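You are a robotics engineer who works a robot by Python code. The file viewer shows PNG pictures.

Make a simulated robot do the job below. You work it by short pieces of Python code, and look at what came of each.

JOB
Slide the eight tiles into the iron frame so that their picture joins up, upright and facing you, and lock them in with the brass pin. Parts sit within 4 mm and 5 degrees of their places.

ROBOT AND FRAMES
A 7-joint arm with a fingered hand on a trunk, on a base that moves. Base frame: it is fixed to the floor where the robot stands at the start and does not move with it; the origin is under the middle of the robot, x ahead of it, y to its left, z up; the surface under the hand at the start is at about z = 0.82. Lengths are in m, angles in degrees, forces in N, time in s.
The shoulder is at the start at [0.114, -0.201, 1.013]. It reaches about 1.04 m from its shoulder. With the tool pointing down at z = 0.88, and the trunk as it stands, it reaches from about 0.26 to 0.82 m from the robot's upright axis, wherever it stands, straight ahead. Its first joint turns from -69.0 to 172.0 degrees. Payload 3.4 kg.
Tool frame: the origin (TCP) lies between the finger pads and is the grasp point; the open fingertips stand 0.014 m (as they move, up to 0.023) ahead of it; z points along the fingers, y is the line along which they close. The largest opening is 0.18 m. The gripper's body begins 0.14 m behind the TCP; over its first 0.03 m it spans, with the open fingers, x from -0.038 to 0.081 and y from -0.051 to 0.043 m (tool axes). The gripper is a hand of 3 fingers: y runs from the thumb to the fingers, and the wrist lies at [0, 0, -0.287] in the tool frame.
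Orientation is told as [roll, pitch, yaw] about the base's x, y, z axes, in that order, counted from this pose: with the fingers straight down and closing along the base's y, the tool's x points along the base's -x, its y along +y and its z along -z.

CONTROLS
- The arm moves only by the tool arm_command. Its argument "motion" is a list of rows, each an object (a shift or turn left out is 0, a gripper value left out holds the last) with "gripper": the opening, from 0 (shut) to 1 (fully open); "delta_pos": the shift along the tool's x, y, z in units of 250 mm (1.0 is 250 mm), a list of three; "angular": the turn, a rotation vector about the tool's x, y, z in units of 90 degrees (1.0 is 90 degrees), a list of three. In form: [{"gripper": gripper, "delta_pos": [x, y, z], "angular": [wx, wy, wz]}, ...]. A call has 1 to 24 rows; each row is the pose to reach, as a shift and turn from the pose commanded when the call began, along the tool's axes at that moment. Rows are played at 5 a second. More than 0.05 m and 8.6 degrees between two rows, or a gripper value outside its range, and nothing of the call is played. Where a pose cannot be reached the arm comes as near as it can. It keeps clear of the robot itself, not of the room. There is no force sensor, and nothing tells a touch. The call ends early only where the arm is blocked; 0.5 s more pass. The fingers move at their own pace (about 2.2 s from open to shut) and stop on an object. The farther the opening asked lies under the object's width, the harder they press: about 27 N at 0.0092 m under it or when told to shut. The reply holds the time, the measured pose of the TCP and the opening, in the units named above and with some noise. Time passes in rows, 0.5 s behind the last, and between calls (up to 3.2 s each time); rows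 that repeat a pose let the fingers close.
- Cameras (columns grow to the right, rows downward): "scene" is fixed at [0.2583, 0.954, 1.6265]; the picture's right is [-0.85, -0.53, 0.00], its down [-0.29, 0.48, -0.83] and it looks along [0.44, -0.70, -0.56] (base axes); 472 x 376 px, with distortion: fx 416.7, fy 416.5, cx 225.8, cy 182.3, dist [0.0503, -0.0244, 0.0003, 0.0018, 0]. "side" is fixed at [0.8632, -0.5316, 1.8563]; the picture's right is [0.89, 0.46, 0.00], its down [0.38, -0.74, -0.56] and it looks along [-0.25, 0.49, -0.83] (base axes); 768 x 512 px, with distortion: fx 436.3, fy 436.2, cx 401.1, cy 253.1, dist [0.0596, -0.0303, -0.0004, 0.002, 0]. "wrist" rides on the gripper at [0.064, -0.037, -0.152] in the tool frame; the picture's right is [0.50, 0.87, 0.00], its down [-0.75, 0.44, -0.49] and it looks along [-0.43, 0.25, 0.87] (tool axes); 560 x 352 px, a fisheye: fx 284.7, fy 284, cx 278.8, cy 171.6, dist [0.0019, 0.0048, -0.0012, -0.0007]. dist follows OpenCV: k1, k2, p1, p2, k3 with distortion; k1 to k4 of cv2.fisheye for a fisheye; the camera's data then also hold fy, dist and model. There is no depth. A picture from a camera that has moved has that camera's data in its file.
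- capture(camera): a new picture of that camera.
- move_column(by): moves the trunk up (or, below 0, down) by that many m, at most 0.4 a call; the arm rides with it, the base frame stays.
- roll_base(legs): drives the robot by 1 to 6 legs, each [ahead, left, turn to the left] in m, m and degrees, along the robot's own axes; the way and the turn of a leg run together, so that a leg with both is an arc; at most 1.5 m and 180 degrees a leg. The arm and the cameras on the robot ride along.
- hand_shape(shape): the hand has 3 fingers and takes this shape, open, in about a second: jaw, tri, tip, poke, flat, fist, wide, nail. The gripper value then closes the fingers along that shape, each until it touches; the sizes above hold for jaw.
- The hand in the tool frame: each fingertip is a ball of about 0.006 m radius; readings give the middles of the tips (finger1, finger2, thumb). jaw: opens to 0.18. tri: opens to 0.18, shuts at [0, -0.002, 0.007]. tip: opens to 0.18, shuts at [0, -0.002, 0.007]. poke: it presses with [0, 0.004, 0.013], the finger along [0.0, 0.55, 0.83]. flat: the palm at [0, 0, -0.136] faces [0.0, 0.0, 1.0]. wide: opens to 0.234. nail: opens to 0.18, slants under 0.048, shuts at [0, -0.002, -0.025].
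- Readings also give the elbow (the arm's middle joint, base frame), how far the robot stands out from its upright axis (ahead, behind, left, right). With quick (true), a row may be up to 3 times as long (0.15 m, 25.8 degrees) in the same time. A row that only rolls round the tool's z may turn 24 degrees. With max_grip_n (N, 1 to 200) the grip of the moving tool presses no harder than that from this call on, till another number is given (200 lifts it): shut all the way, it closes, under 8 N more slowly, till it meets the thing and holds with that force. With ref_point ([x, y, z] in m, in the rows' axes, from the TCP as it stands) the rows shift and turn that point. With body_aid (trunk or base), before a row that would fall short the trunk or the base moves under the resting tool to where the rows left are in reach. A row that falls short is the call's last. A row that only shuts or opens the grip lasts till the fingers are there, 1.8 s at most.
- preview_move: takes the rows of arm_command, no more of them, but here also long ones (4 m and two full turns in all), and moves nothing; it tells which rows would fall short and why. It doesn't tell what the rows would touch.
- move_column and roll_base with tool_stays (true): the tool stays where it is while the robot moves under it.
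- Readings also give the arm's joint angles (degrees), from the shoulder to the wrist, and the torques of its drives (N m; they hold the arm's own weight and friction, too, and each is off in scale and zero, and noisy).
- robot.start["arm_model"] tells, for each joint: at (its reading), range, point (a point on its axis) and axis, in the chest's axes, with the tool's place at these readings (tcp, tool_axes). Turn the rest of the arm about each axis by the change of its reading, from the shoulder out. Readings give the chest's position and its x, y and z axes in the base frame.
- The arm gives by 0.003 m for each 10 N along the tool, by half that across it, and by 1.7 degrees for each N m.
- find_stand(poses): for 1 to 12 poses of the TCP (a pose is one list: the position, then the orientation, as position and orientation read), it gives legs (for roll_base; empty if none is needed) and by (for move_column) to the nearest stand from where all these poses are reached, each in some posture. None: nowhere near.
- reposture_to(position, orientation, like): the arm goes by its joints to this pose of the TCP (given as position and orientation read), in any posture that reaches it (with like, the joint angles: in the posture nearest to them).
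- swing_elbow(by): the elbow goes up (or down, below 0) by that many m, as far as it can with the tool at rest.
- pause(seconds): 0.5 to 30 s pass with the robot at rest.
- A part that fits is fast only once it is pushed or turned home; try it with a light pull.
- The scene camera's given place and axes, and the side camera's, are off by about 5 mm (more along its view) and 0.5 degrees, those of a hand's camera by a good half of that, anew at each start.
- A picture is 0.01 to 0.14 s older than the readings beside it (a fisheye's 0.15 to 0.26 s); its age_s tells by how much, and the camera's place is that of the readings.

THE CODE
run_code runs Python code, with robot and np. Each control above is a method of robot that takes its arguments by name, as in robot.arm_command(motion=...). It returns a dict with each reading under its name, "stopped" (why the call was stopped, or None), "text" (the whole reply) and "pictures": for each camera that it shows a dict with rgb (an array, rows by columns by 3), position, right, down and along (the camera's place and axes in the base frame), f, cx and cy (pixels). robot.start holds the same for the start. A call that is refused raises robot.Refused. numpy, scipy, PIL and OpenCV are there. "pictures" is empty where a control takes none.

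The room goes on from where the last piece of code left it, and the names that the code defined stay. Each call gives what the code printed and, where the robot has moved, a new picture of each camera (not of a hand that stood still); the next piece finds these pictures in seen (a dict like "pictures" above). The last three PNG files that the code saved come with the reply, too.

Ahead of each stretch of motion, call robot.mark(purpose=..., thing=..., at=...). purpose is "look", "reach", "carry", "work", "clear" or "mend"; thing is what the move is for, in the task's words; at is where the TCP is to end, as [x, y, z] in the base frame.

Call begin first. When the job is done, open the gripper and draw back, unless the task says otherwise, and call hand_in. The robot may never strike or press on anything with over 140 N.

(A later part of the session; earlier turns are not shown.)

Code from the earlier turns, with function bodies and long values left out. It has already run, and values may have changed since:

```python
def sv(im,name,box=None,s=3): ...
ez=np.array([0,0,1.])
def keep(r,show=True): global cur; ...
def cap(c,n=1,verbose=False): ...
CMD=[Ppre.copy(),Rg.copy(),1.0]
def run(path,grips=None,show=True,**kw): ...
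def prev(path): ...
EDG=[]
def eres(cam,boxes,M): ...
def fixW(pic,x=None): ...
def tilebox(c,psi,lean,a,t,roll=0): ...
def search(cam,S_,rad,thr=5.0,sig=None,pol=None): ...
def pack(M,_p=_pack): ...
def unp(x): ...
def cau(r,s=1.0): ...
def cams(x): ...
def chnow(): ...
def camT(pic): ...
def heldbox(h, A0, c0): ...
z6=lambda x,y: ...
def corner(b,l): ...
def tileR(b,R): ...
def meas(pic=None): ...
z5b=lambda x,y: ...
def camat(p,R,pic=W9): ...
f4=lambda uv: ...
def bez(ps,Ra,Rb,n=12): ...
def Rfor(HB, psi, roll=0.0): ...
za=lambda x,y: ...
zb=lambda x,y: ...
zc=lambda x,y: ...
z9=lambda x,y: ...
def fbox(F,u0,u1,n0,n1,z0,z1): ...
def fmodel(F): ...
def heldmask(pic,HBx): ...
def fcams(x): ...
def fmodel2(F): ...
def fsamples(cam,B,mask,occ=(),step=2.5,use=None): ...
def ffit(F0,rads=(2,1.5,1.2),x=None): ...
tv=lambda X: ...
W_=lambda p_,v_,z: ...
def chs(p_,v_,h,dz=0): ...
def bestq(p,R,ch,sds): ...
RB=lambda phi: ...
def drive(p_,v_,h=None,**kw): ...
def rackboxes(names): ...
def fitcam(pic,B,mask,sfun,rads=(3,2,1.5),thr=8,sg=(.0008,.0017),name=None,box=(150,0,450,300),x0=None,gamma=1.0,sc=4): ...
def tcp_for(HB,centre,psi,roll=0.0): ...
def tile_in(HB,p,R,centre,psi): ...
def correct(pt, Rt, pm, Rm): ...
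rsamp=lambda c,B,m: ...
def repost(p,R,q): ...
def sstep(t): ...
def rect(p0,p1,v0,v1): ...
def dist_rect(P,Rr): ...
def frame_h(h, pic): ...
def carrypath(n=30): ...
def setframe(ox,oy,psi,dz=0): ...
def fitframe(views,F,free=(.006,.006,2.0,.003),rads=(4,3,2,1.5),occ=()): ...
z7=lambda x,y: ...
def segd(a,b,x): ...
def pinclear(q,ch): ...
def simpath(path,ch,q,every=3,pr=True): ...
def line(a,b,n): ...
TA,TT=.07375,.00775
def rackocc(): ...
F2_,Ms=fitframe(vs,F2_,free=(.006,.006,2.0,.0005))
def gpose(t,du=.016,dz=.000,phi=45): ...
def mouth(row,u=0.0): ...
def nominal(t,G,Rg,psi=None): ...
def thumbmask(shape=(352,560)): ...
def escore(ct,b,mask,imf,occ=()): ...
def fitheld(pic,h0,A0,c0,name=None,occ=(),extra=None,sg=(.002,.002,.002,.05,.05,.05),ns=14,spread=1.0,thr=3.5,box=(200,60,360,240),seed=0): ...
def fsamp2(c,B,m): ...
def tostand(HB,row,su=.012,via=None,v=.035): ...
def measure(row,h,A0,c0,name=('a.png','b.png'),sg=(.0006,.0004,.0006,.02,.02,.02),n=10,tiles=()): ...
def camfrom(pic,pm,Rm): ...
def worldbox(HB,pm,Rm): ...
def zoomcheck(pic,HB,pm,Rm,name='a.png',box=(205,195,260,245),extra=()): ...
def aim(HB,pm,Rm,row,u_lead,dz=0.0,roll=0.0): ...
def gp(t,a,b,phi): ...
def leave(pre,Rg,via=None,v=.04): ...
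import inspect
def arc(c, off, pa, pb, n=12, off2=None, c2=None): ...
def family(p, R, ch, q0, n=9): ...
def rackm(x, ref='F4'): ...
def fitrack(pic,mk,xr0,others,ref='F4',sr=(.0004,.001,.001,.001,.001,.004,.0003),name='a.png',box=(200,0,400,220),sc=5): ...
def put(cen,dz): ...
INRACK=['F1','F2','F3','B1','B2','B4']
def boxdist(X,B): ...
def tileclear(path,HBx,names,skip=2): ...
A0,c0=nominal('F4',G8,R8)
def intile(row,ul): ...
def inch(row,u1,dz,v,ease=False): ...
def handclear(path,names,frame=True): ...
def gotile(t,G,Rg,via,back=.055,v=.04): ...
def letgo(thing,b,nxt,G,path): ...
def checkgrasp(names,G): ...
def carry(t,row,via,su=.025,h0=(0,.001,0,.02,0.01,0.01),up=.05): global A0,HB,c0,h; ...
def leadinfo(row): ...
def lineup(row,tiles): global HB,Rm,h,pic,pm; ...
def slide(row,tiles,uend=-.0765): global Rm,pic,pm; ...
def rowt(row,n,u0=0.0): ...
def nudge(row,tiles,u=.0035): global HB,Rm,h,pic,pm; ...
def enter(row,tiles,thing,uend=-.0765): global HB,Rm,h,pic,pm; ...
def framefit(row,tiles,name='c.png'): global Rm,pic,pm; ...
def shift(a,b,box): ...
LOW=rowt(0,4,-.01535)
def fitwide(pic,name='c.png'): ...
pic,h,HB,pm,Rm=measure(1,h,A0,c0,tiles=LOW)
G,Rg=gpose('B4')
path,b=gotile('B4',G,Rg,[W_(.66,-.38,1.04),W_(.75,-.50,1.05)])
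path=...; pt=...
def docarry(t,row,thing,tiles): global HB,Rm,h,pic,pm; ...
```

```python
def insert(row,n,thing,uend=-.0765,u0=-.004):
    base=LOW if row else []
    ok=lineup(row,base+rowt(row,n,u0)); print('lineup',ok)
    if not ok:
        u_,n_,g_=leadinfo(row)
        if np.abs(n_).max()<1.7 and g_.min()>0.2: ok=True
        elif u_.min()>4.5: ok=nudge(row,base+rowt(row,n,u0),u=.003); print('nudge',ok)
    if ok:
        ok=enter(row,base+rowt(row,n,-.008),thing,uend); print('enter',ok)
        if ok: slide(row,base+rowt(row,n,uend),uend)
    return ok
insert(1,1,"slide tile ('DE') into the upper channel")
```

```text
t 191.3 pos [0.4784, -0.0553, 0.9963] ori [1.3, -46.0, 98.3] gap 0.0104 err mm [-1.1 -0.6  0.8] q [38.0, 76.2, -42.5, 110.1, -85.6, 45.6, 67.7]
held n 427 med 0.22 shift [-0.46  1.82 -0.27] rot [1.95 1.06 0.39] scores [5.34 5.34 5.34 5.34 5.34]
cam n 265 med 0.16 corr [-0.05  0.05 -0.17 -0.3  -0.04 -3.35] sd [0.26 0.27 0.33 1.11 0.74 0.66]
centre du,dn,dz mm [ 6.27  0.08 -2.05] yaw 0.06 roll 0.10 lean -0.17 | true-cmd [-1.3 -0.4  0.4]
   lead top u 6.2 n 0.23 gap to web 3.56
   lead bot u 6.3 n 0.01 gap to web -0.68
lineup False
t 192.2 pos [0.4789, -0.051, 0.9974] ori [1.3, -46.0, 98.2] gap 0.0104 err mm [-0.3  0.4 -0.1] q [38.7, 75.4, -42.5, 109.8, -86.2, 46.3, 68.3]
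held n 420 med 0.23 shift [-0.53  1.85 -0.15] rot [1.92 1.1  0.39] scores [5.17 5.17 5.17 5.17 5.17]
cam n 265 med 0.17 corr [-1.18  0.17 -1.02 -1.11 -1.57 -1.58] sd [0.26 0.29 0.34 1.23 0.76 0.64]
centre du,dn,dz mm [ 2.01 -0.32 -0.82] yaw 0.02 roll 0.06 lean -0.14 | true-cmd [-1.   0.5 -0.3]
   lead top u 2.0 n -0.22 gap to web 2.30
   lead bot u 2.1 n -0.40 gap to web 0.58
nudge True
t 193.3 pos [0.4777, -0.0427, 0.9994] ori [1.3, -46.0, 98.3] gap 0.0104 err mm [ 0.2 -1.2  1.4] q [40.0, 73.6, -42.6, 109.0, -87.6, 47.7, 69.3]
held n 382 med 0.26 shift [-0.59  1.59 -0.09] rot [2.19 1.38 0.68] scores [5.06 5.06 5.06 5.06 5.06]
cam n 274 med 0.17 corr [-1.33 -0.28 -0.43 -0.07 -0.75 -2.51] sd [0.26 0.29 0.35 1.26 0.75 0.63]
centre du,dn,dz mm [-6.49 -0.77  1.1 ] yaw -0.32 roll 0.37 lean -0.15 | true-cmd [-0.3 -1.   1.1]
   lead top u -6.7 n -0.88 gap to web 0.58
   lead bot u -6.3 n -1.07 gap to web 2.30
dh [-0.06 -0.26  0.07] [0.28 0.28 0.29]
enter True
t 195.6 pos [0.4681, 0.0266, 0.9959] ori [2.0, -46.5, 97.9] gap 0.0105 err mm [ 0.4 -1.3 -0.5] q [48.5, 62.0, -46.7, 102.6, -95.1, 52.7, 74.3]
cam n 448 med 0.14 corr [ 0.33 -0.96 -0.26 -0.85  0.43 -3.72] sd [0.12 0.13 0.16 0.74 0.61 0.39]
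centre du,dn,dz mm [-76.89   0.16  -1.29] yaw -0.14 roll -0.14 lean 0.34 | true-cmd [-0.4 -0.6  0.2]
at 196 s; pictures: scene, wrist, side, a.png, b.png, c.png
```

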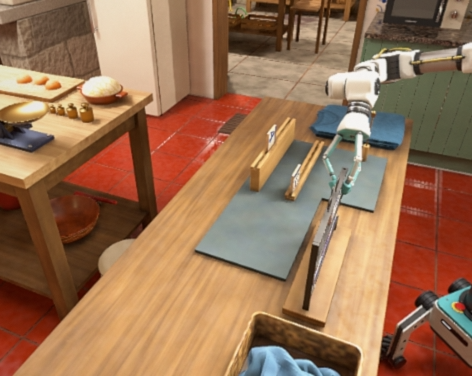

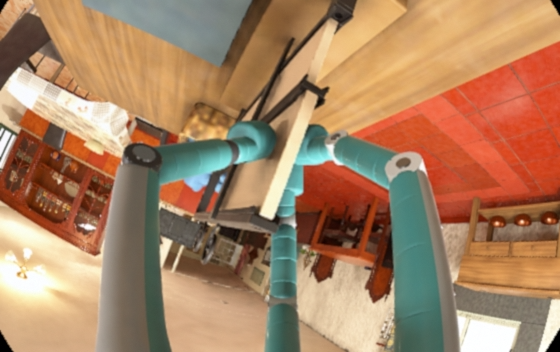

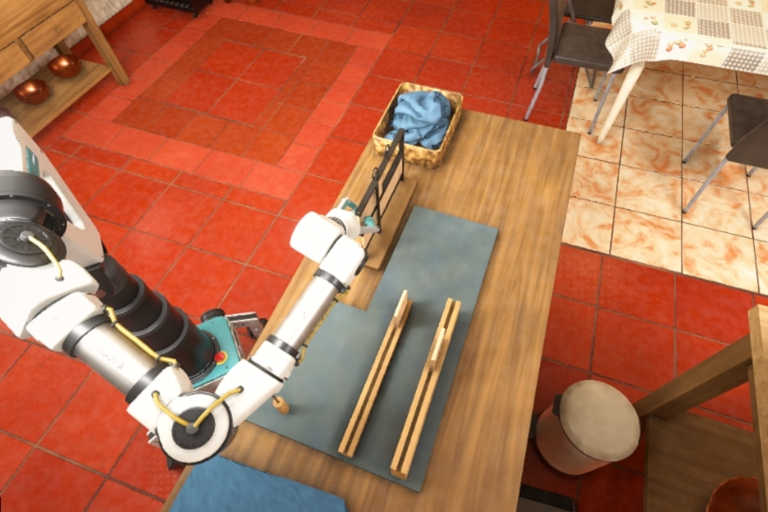

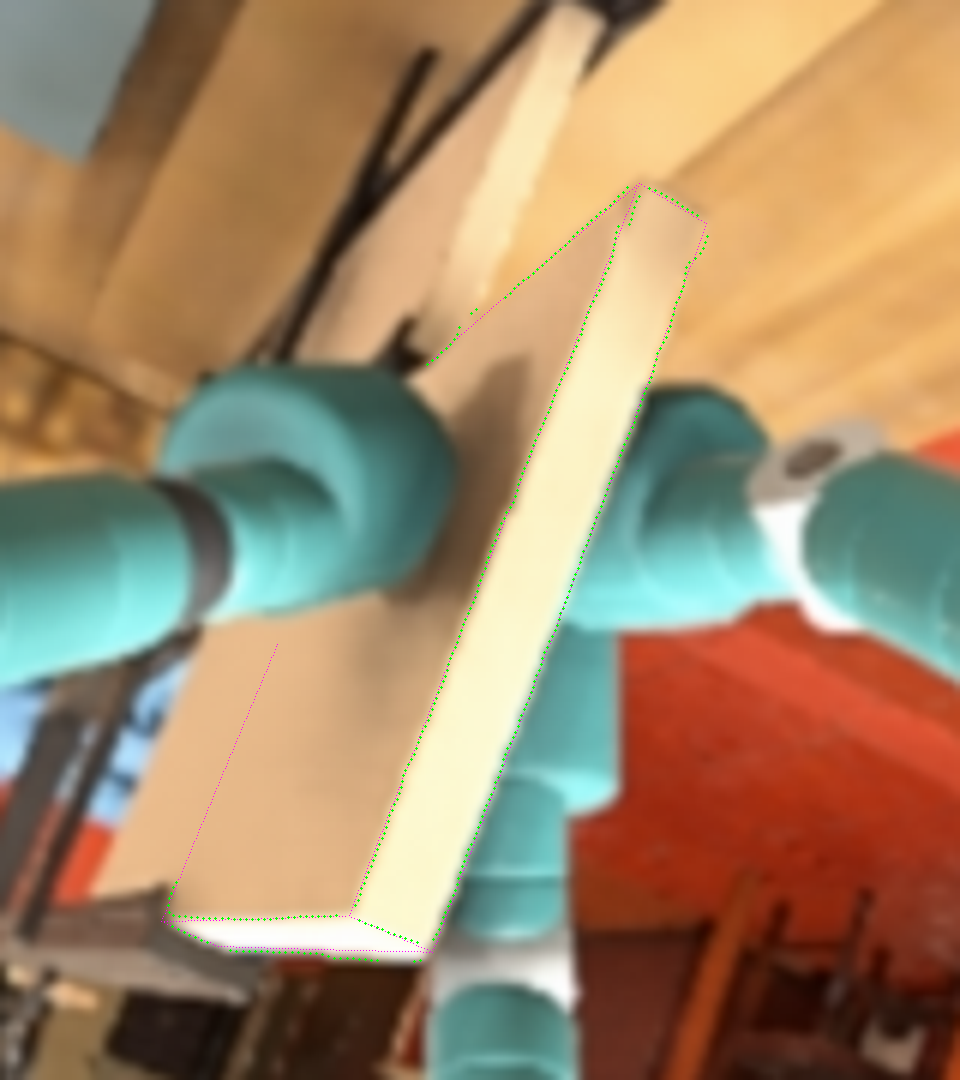

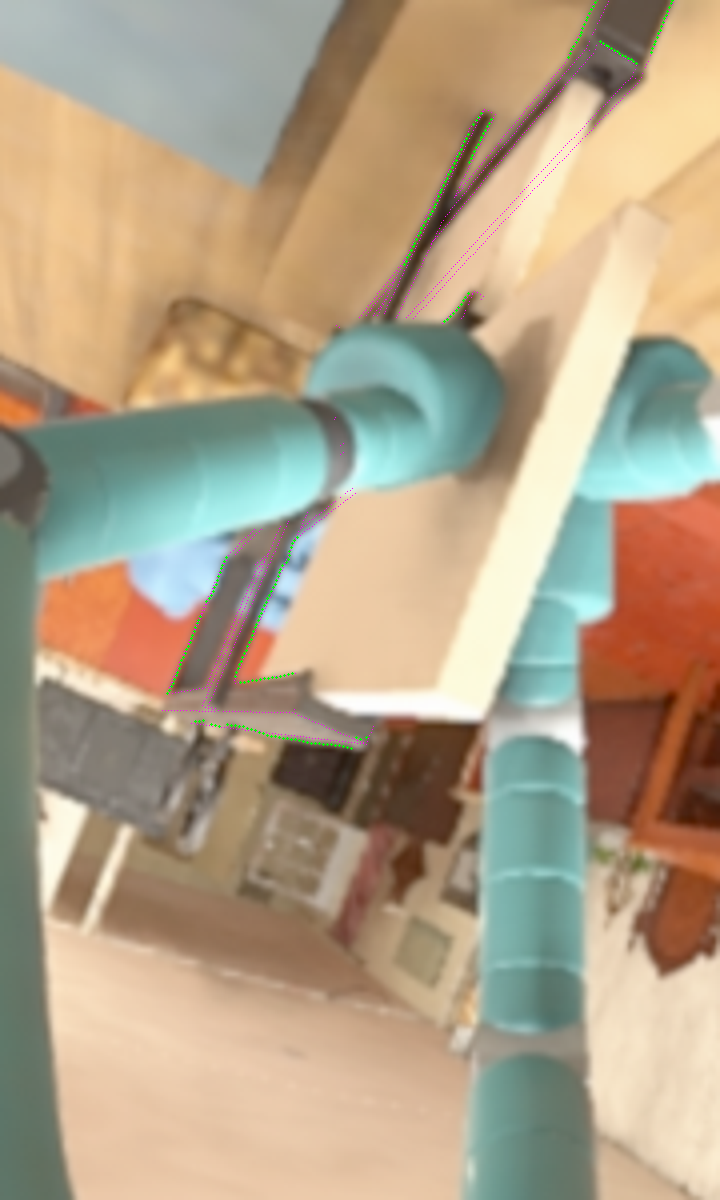

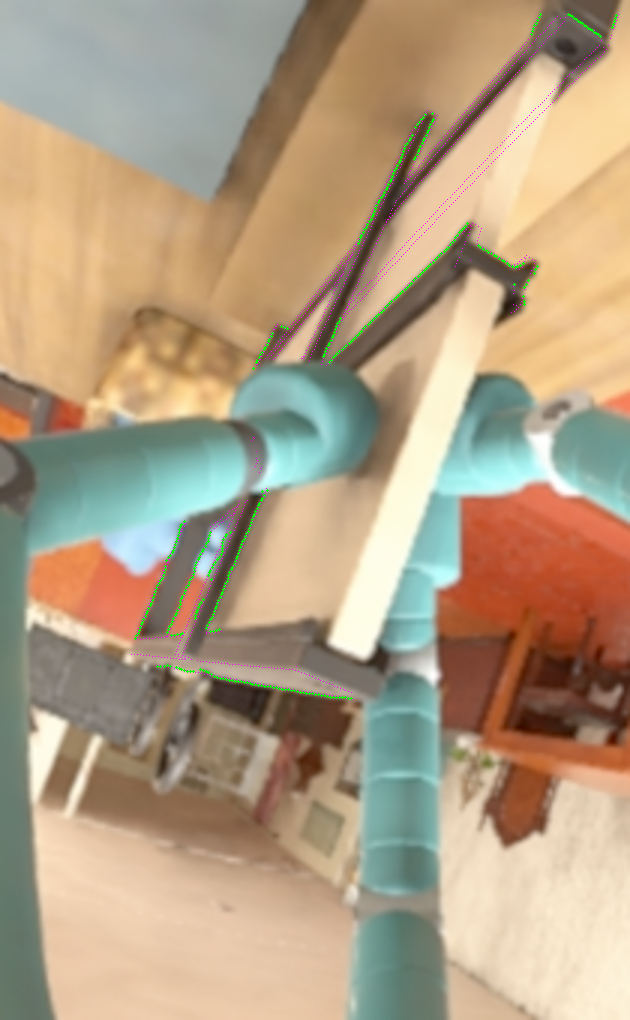

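```python
G,Rg=gpose('F1')
path,b=gotile('F1',G,Rg,[W_(.63,-.20,1.0)])
print(simpath(path,chnow(),cur['joint angles'],1))
```

```text
13 hand [13 20 23 40 68 81 58 37 14 10 10  9  6] (array([ 27.6194,  74.4968, -44.953 ,  81.7117, -59.2907,  41.5521,  25.245 ]), (37, np.float64(0.065), 42))
   [ 0.468 -0.039  0.996] [ 47.  64. -46. 103. -93.  52.  72.] m41 e0.0000 pin 0.065 [ 0.51 -0.54  1.15]
   [ 0.468 -0.063  0.996] [ 44.  68. -45. 105. -90.  50.  71.] m39 e0.0000 pin 0.074 [ 0.51 -0.57  1.16]
   [ 0.47  -0.088  0.999] [ 42.  72. -44. 107. -87.  48.  69.] m37 e0.0000 pin 0.084 [ 0.51 -0.59  1.17]
   [ 0.492 -0.116  1.007] [ 39.  77. -43. 106. -80.  47.  62.] m38 e0.0000 pin 0.100 [ 0.5  -0.62  1.19]
   [ 0.52  -0.142  1.005] [ 36.  80. -42. 103. -73.  45.  54.] m41 e0.0000 pin 0.107 [ 0.5  -0.63  1.21]
   [ 0.548 -0.166  0.998] [ 33.  83. -41.  99. -67.  45.  46.] m45 e0.0000 pin 0.112 [ 0.49 -0.64  1.22]
   [ 0.576 -0.19   0.986] [ 30.  84. -41.  96. -60.  44.  37.] m48 e0.0000 pin 0.115 [ 0.49 -0.65  1.22]
   [ 0.6   -0.212  0.968] [ 27.  85. -41.  91. -54.  44.  29.] m53 e0.0000 pin 0.116 [ 0.49 -0.66  1.23]
   [ 0.618 -0.226  0.938] [ 25.  83. -42.  87. -51.  43.  23.] m57 e0.0000 pin 0.108 [ 0.49 -0.65  1.22]
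   [ 0.622 -0.218  0.91 ] [ 25.  80. -43.  85. -54.  42.  23.] m59 e0.0000 pin 0.091 [ 0.49 -0.64  1.19]
   [ 0.623 -0.206  0.895] [ 26.  77. -44.  83. -56.  42.  24.] m61 e0.0000 pin 0.080 [ 0.49 -0.63  1.18]
   [ 0.623 -0.197  0.885] [ 27.  75. -45.  82. -59.  42.  25.] m62 e0.0000 pin 0.071 [ 0.49 -0.62  1.17]
   [ 0.623 -0.193  0.88 ] [ 28.  74. -45.  82. -59.  42.  25.] m62 e0.0000 pin 0.067 [ 0.49 -0.62  1.16]
(array([ 27.6194,  74.4968, -44.953 ,  81.7117, -59.2907,  41.5521,  25.245 ]), (37, np.float64(0.065), 42))
at 196 s; pictures: none, as the robot has not moved
```

```python
r=letgo("tile ('DE') in the frame",b,"tile ('EG')",G,path)
pF1=checkgrasp(['F1'],gpose('F1')[0])
path,pt,tc,hc,w=carry('F1',1,[W_(.53,-.20,.99)],su=.022,h0=(0.0003,.0005,-.001,.035,0.015,0.0),up=.05)
sv(pF1,'b.png',(270,170,470,352),5)
```

```text
t 200.1 pos [0.6417, -0.1185, 0.8798] ori [0.0, -45.1, 97.1] gap 0.0336 err mm [ 0.4 -1.3 -0.6] q [27.1, 75.0, -44.4, 82.7, -59.6, 41.2, 25.6]
cam n 102 med 0.23 corr [ 0.19  0.21 -0.39  0.14 -0.63  1.44] sd [0.36 0.62 0.32 1.57 1.51 1.24]
true-G (u,n,z) [ 2.3 -1.  -2.2] [-0.21 -0.09 -0.29]
11 tile [ -6   1  18  46  73 103  87  66  39  26  20] hand [  8  13  30  63  92 115 112  95  71  60  55] [ 35.  79. -41. 111. -83.  44.  66.] (32, np.float64(0.069), 37)
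at 200 s; pictures: scene, wrist, side, a.png, b.png
```

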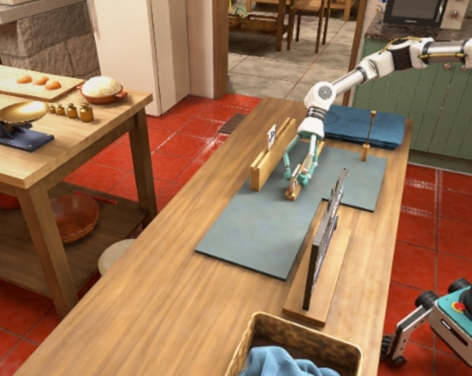

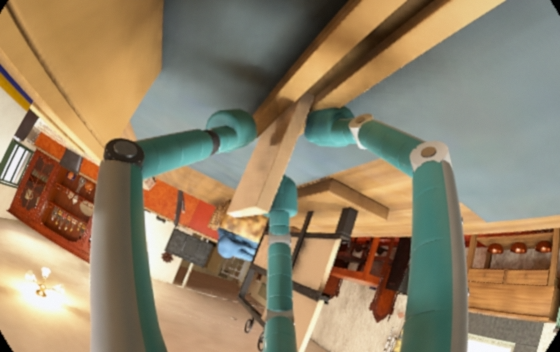

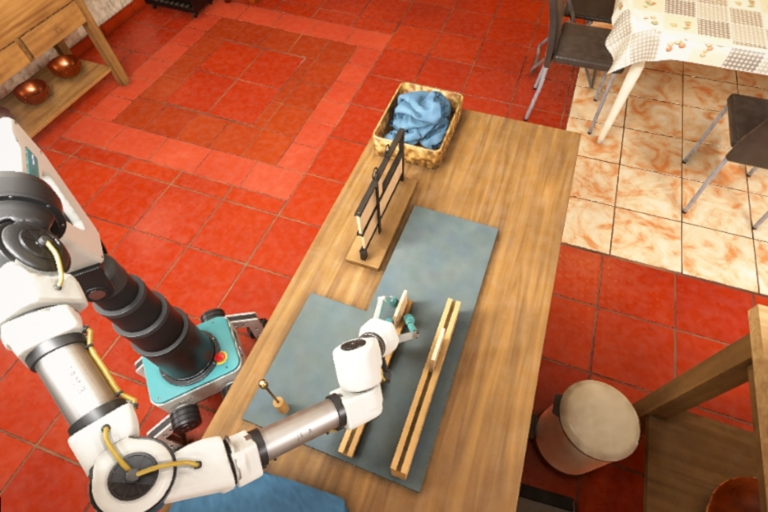

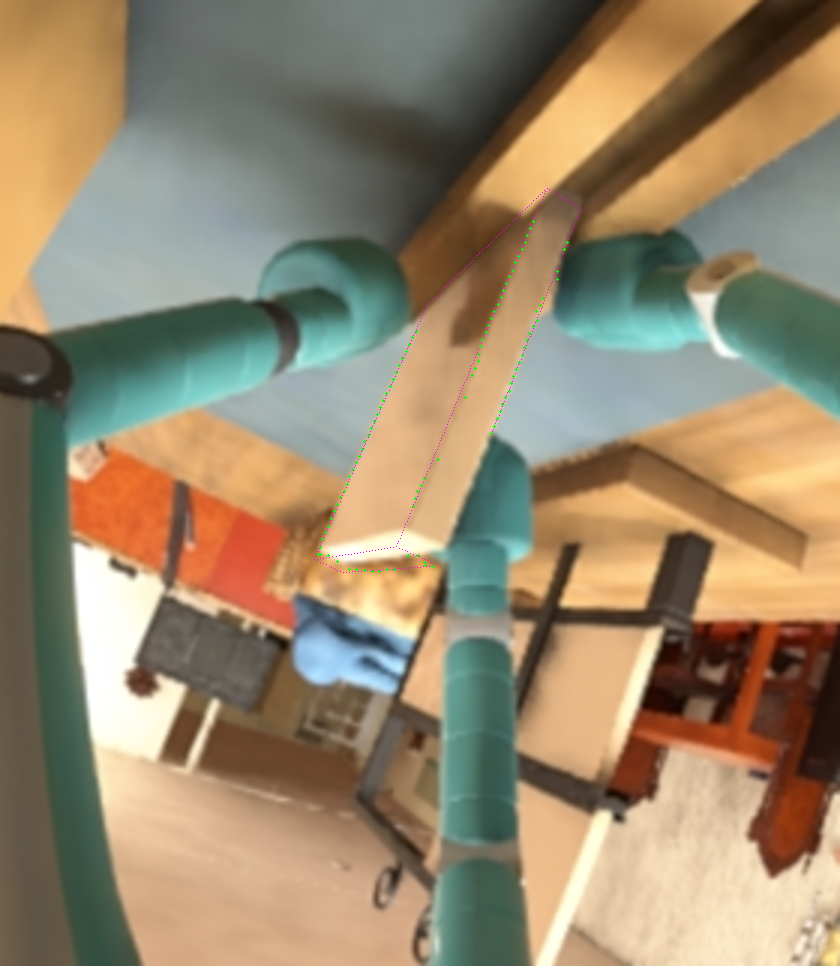

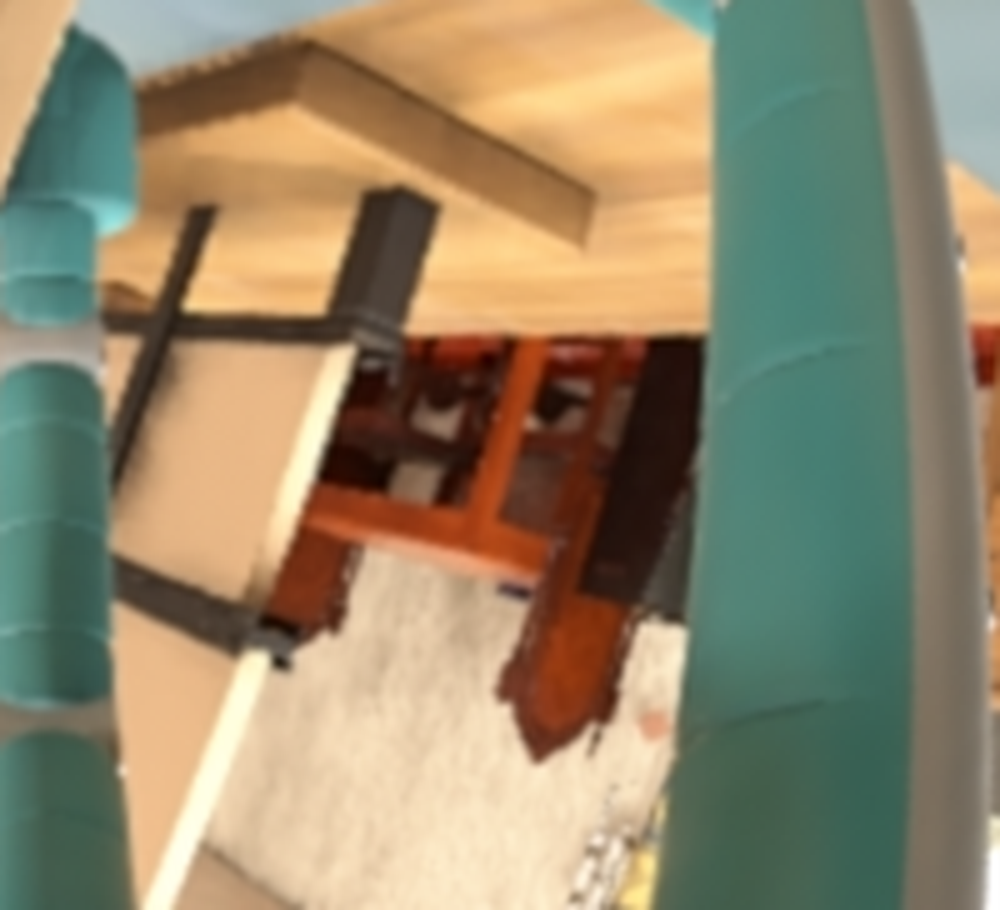

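```python
docarry('F1',1,"tile ('EG') to the upper channel",LOW+rowt(1,2,-.003))
```

```text
t 205.8 pos [0.4797, -0.0681, 0.9979] ori [2.0, -45.6, 97.2] gap 0.0082 err mm [0.9 1.7 0.8] q [35.1, 78.4, -40.2, 111.2, -84.0, 45.0, 67.3]
held n 431 med 0.22 shift [-1.75  1.1  -0.8 ] rot [3.04 1.28 1.07] scores [5.23 5.23 4.72 4.47 3.39]
held n 434 med 0.23 shift [-1.82  0.22 -1.06] rot [3.61 1.33 2.27] scores [5.37 5.32 5.32 5.32 5.32]
held n 434 med 0.23 shift [-1.81  0.22 -1.07] rot [3.61 1.33 2.28] scores [5.35 5.34 4.47 4.39 4.37]
held n 433 med 0.22 shift [-1.84  0.23 -1.06] rot [3.6  1.35 2.28] scores [5.36 5.36 5.36 5.36 5.36]
cam n 241 med 0.14 corr [ 0.27  0.56  0.84  2.09 -0.5  -1.21] sd [0.28 0.32 0.39 1.27 0.76 0.66]
centre du,dn,dz mm [19.45 -1.9   1.47] yaw -2.99 roll 0.72 lean 0.48 | true-cmd [1.4 1.3 1. ]
   lead top u 19.1 n -4.15 gap to web 0.44
   lead bot u 20.0 n -3.49 gap to web 2.45
at 206 s; pictures: scene, wrist, side, c.png, b.png
```

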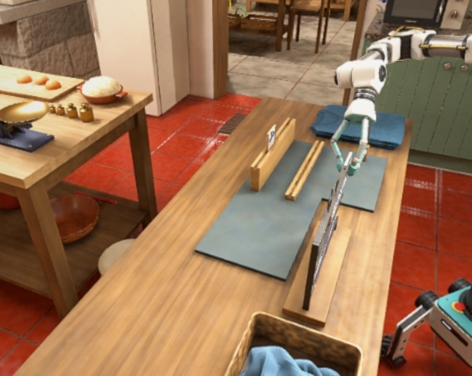

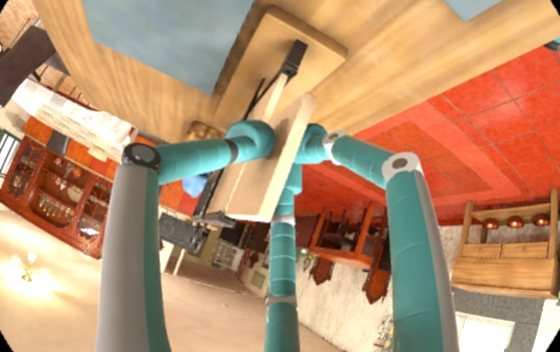

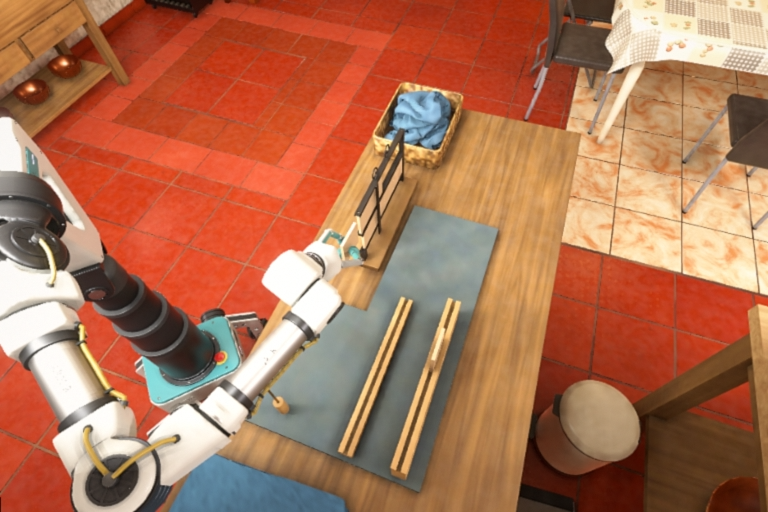

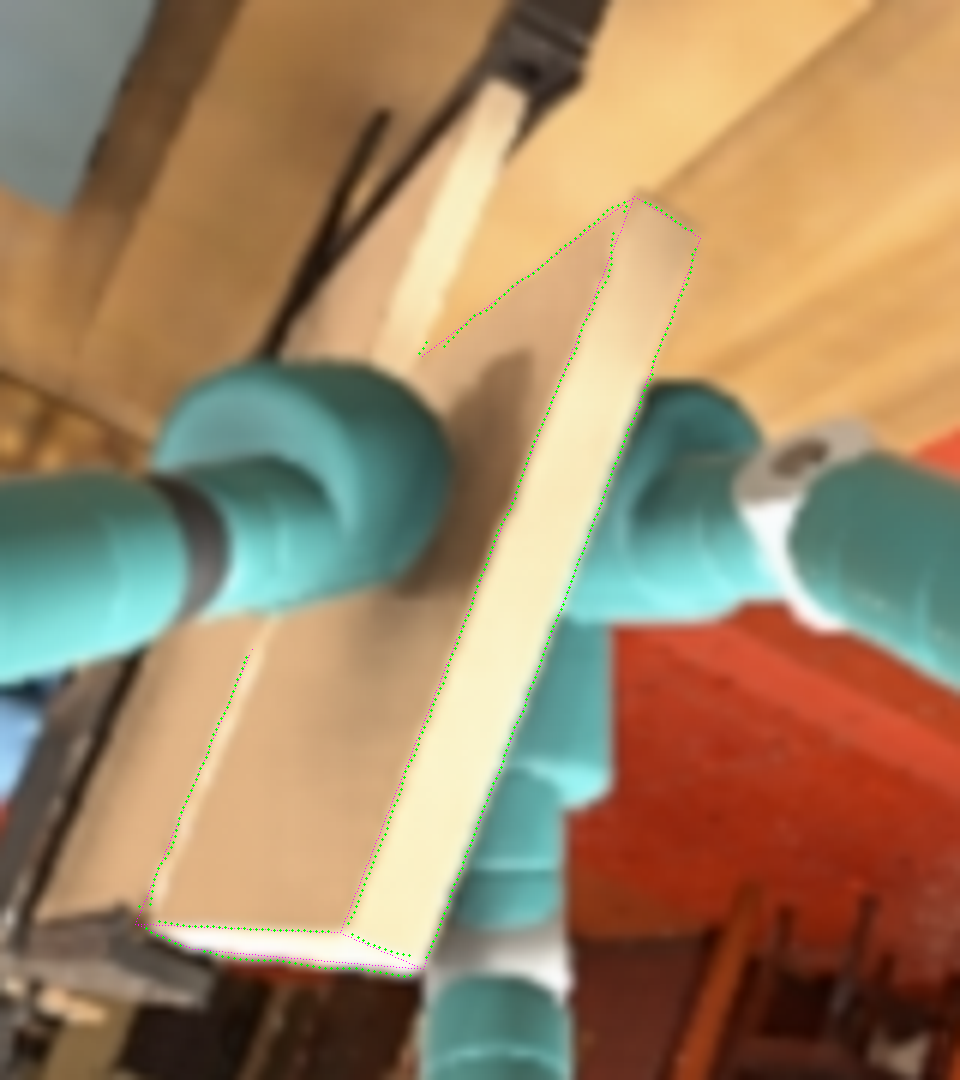

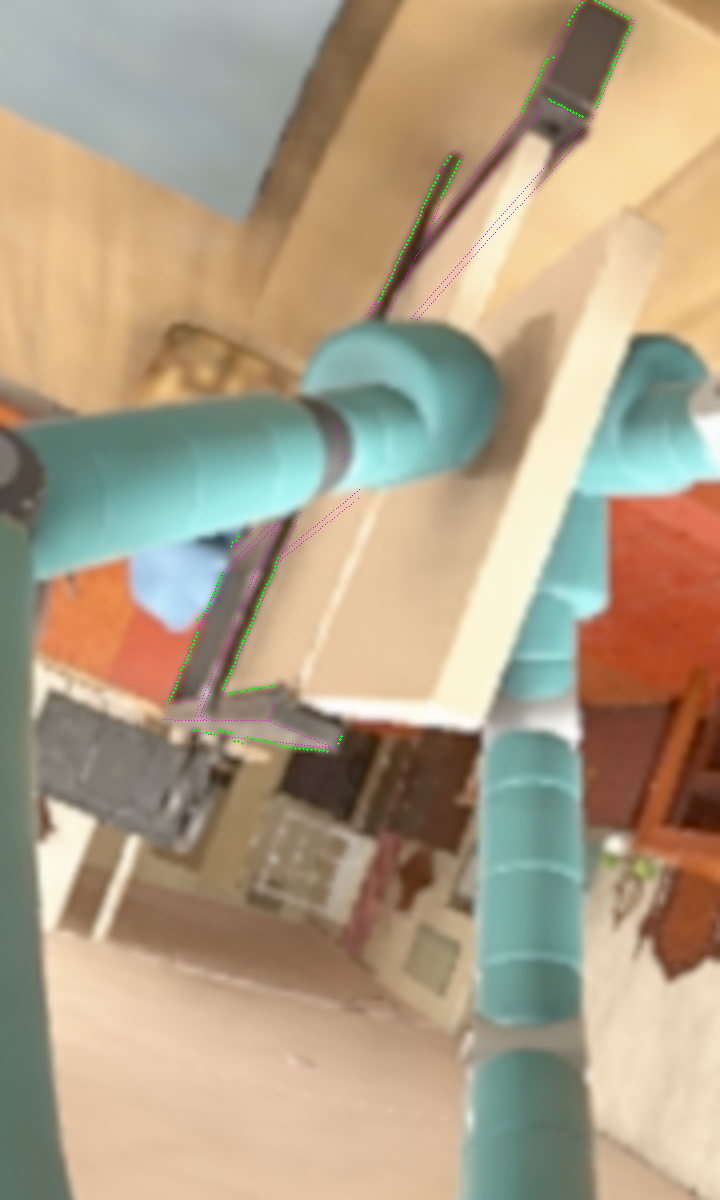

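```python
src=inspect.getsource(fitheld).replace("rad,thr))","rad,thr,pol=LEADPOL))")
print(src.count('LEADPOL')); exec(src)
def leadpol(x): return 1 if (EDG[x[1]][0]==2 and x[2][0]<0) else 0
LEADPOL=leadpol
h=np.r_[np.array([-1.75,1.1,-.8])/1000,np.radians([3.04,1.28,1.07])]
pic,h,HB,pm,Rm=measure(1,h,A0,c0,tiles=LOW+rowt(1,2,-.003))
```

```text
2
held n 427 med 0.21 shift [-1.78  1.11 -0.76] rot [3.   1.26 1.09] scores [5.32 5.32 5.32 5.32 5.32]
cam n 242 med 0.14 corr [ 0.26  0.55  0.87  2.05 -0.55 -1.23] sd [0.28 0.32 0.39 1.26 0.76 0.66]
centre du,dn,dz mm [19.31 -1.    1.26] yaw -1.73 roll 0.59 lean 0.06 | true-cmd [1.4 1.3 1. ]
   lead top u 19.0 n -2.17 gap to web 0.56
   lead bot u 19.7 n -2.06 gap to web 2.32
at 206 s; pictures: a.png, b.png
```

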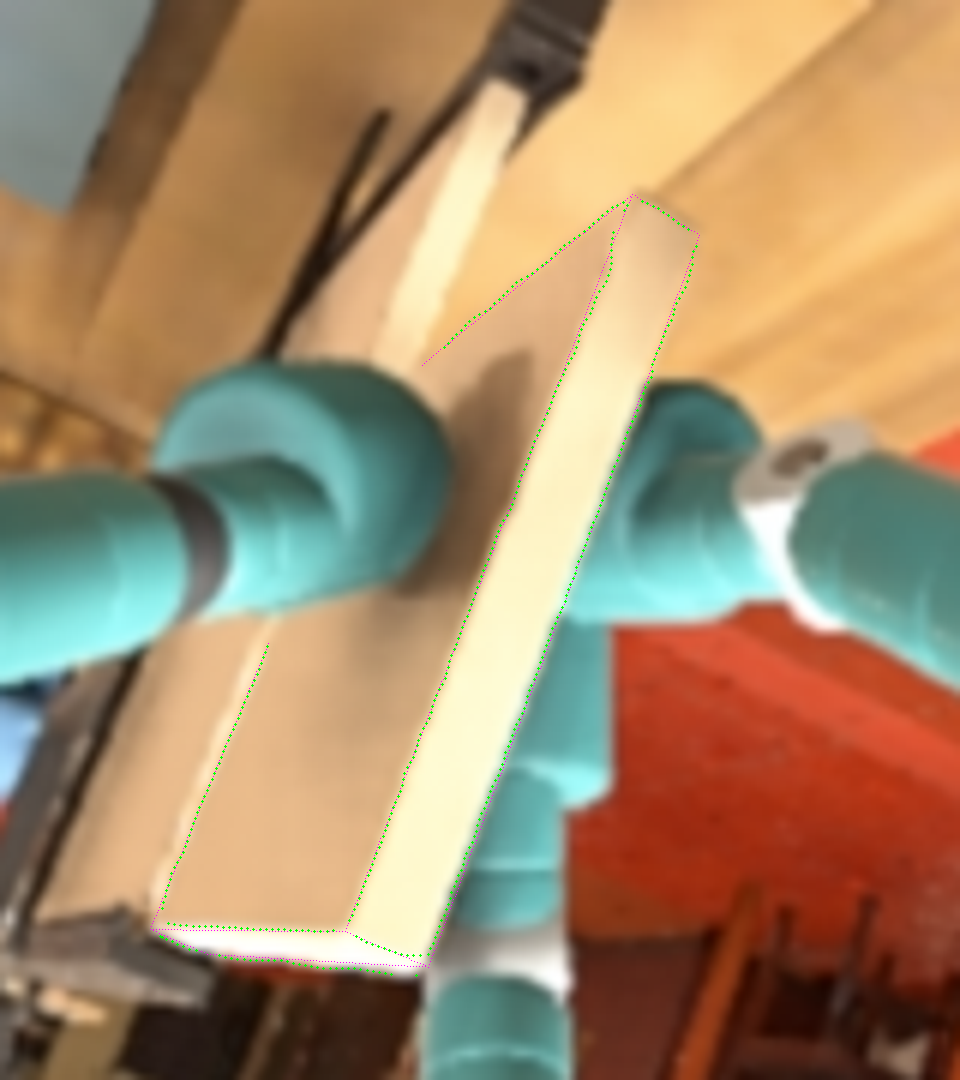

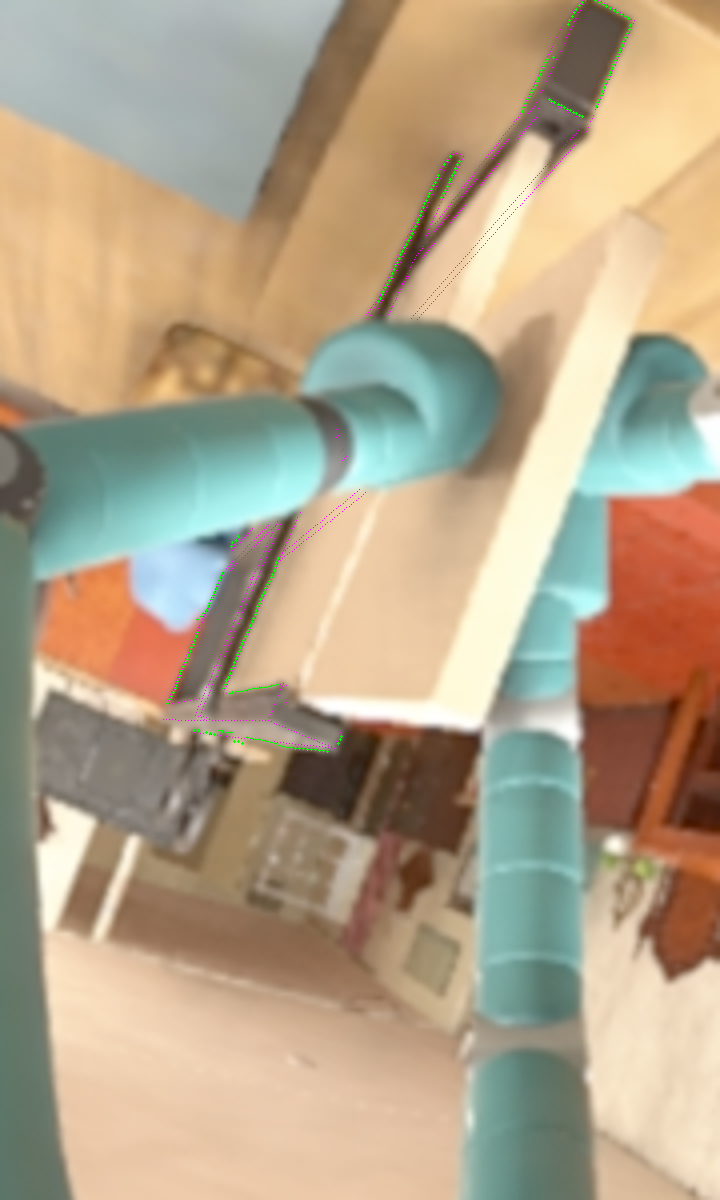

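```python
MEANERR=np.array([-.0003,-.0001,.001])
def aim(HB,pm,Rm,row,u_lead,dz=0.0,roll=0.0):
    pt,Rt=tcp_for(HB,mouth(row,u_lead+TA/2)+ez*dz,F2_['psi'],roll)
    pe=0.55*pm+0.45*(CMD[0]+MEANERR)
    return correct(pt,Rt,pe,Rm)
insert(1,2,"slide tile ('EG') into the upper channel",u0=-.003)
```

```text
t 206.8 pos [0.4787, -0.0557, 0.9949] ori [2.0, -46.6, 99.3] gap 0.0082 err mm [ 1.4  0.4 -0.6] q [35.7, 75.9, -40.3, 109.2, -83.2, 45.9, 64.1]
held n 423 med 0.23 shift [-1.82  1.18 -0.75] rot [2.6  1.36 1.33] scores [5.26 5.26 5.26 5.26 5.26]
cam n 286 med 0.16 corr [ 0.07  0.15 -0.42 -1.4  -0.39 -2.14] sd [0.25 0.27 0.33 1.04 0.7  0.6 ]
centre du,dn,dz mm [ 6.65 -0.5   0.17] yaw 0.30 roll -0.07 lean 0.37 | true-cmd [1.4 0.1 1.2]
   lead top u 6.7 n -0.54 gap to web 1.22
   lead bot u 6.6 n -0.07 gap to web 1.66
lineup True
t 208.0 pos [0.4762, -0.0422, 0.9951] ori [1.5, -46.4, 99.3] gap 0.0083 err mm [ 0.6 -0.6 -0. ] q [39.8, 73.6, -43.1, 108.7, -86.3, 47.1, 67.3]
held n 412 med 0.15 shift [-2.59  0.66 -0.47] rot [3.63 0.3  2.32] scores [5.1 5.1 5.1 5.1 5.1]
cam n 295 med 0.17 corr [-0.4  -1.25  0.1   0.41 -0.3  -3.47] sd [0.23 0.26 0.29 1.04 0.7  0.57]
centre du,dn,dz mm [-7.81  0.69 -0.81] yaw -1.52 roll -1.03 lean 0.14 | true-cmd [-0.4 -1.1  0.3]
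   lead top u -7.1 n -0.36 gap to web 1.60
   lead bot u -8.5 n -0.21 gap to web 1.30
dh [-0.76 -0.52  0.28] [ 1.03 -1.06  0.99]
enter True
t 210.4 pos [0.4674, 0.0257, 0.9949] ori [1.4, -46.0, 99.8] gap 0.0086 err mm [-0.2 -0.8 -0.3] q [47.8, 61.5, -45.6, 102.0, -94.3, 54.1, 71.8]
cam n 450 med 0.13 corr [-1.9   1.05  0.68  0.16 -0.28 -3.39] sd [0.12 0.13 0.15 0.7  0.57 0.44]
centre du,dn,dz mm [-77.64   0.59  -1.14] yaw -0.25 roll -0.07 lean 0.04 | true-cmd [-1.   0.4  0.1]
at 210 s; pictures: scene, wrist, side, a.png, b.png, c.png
```

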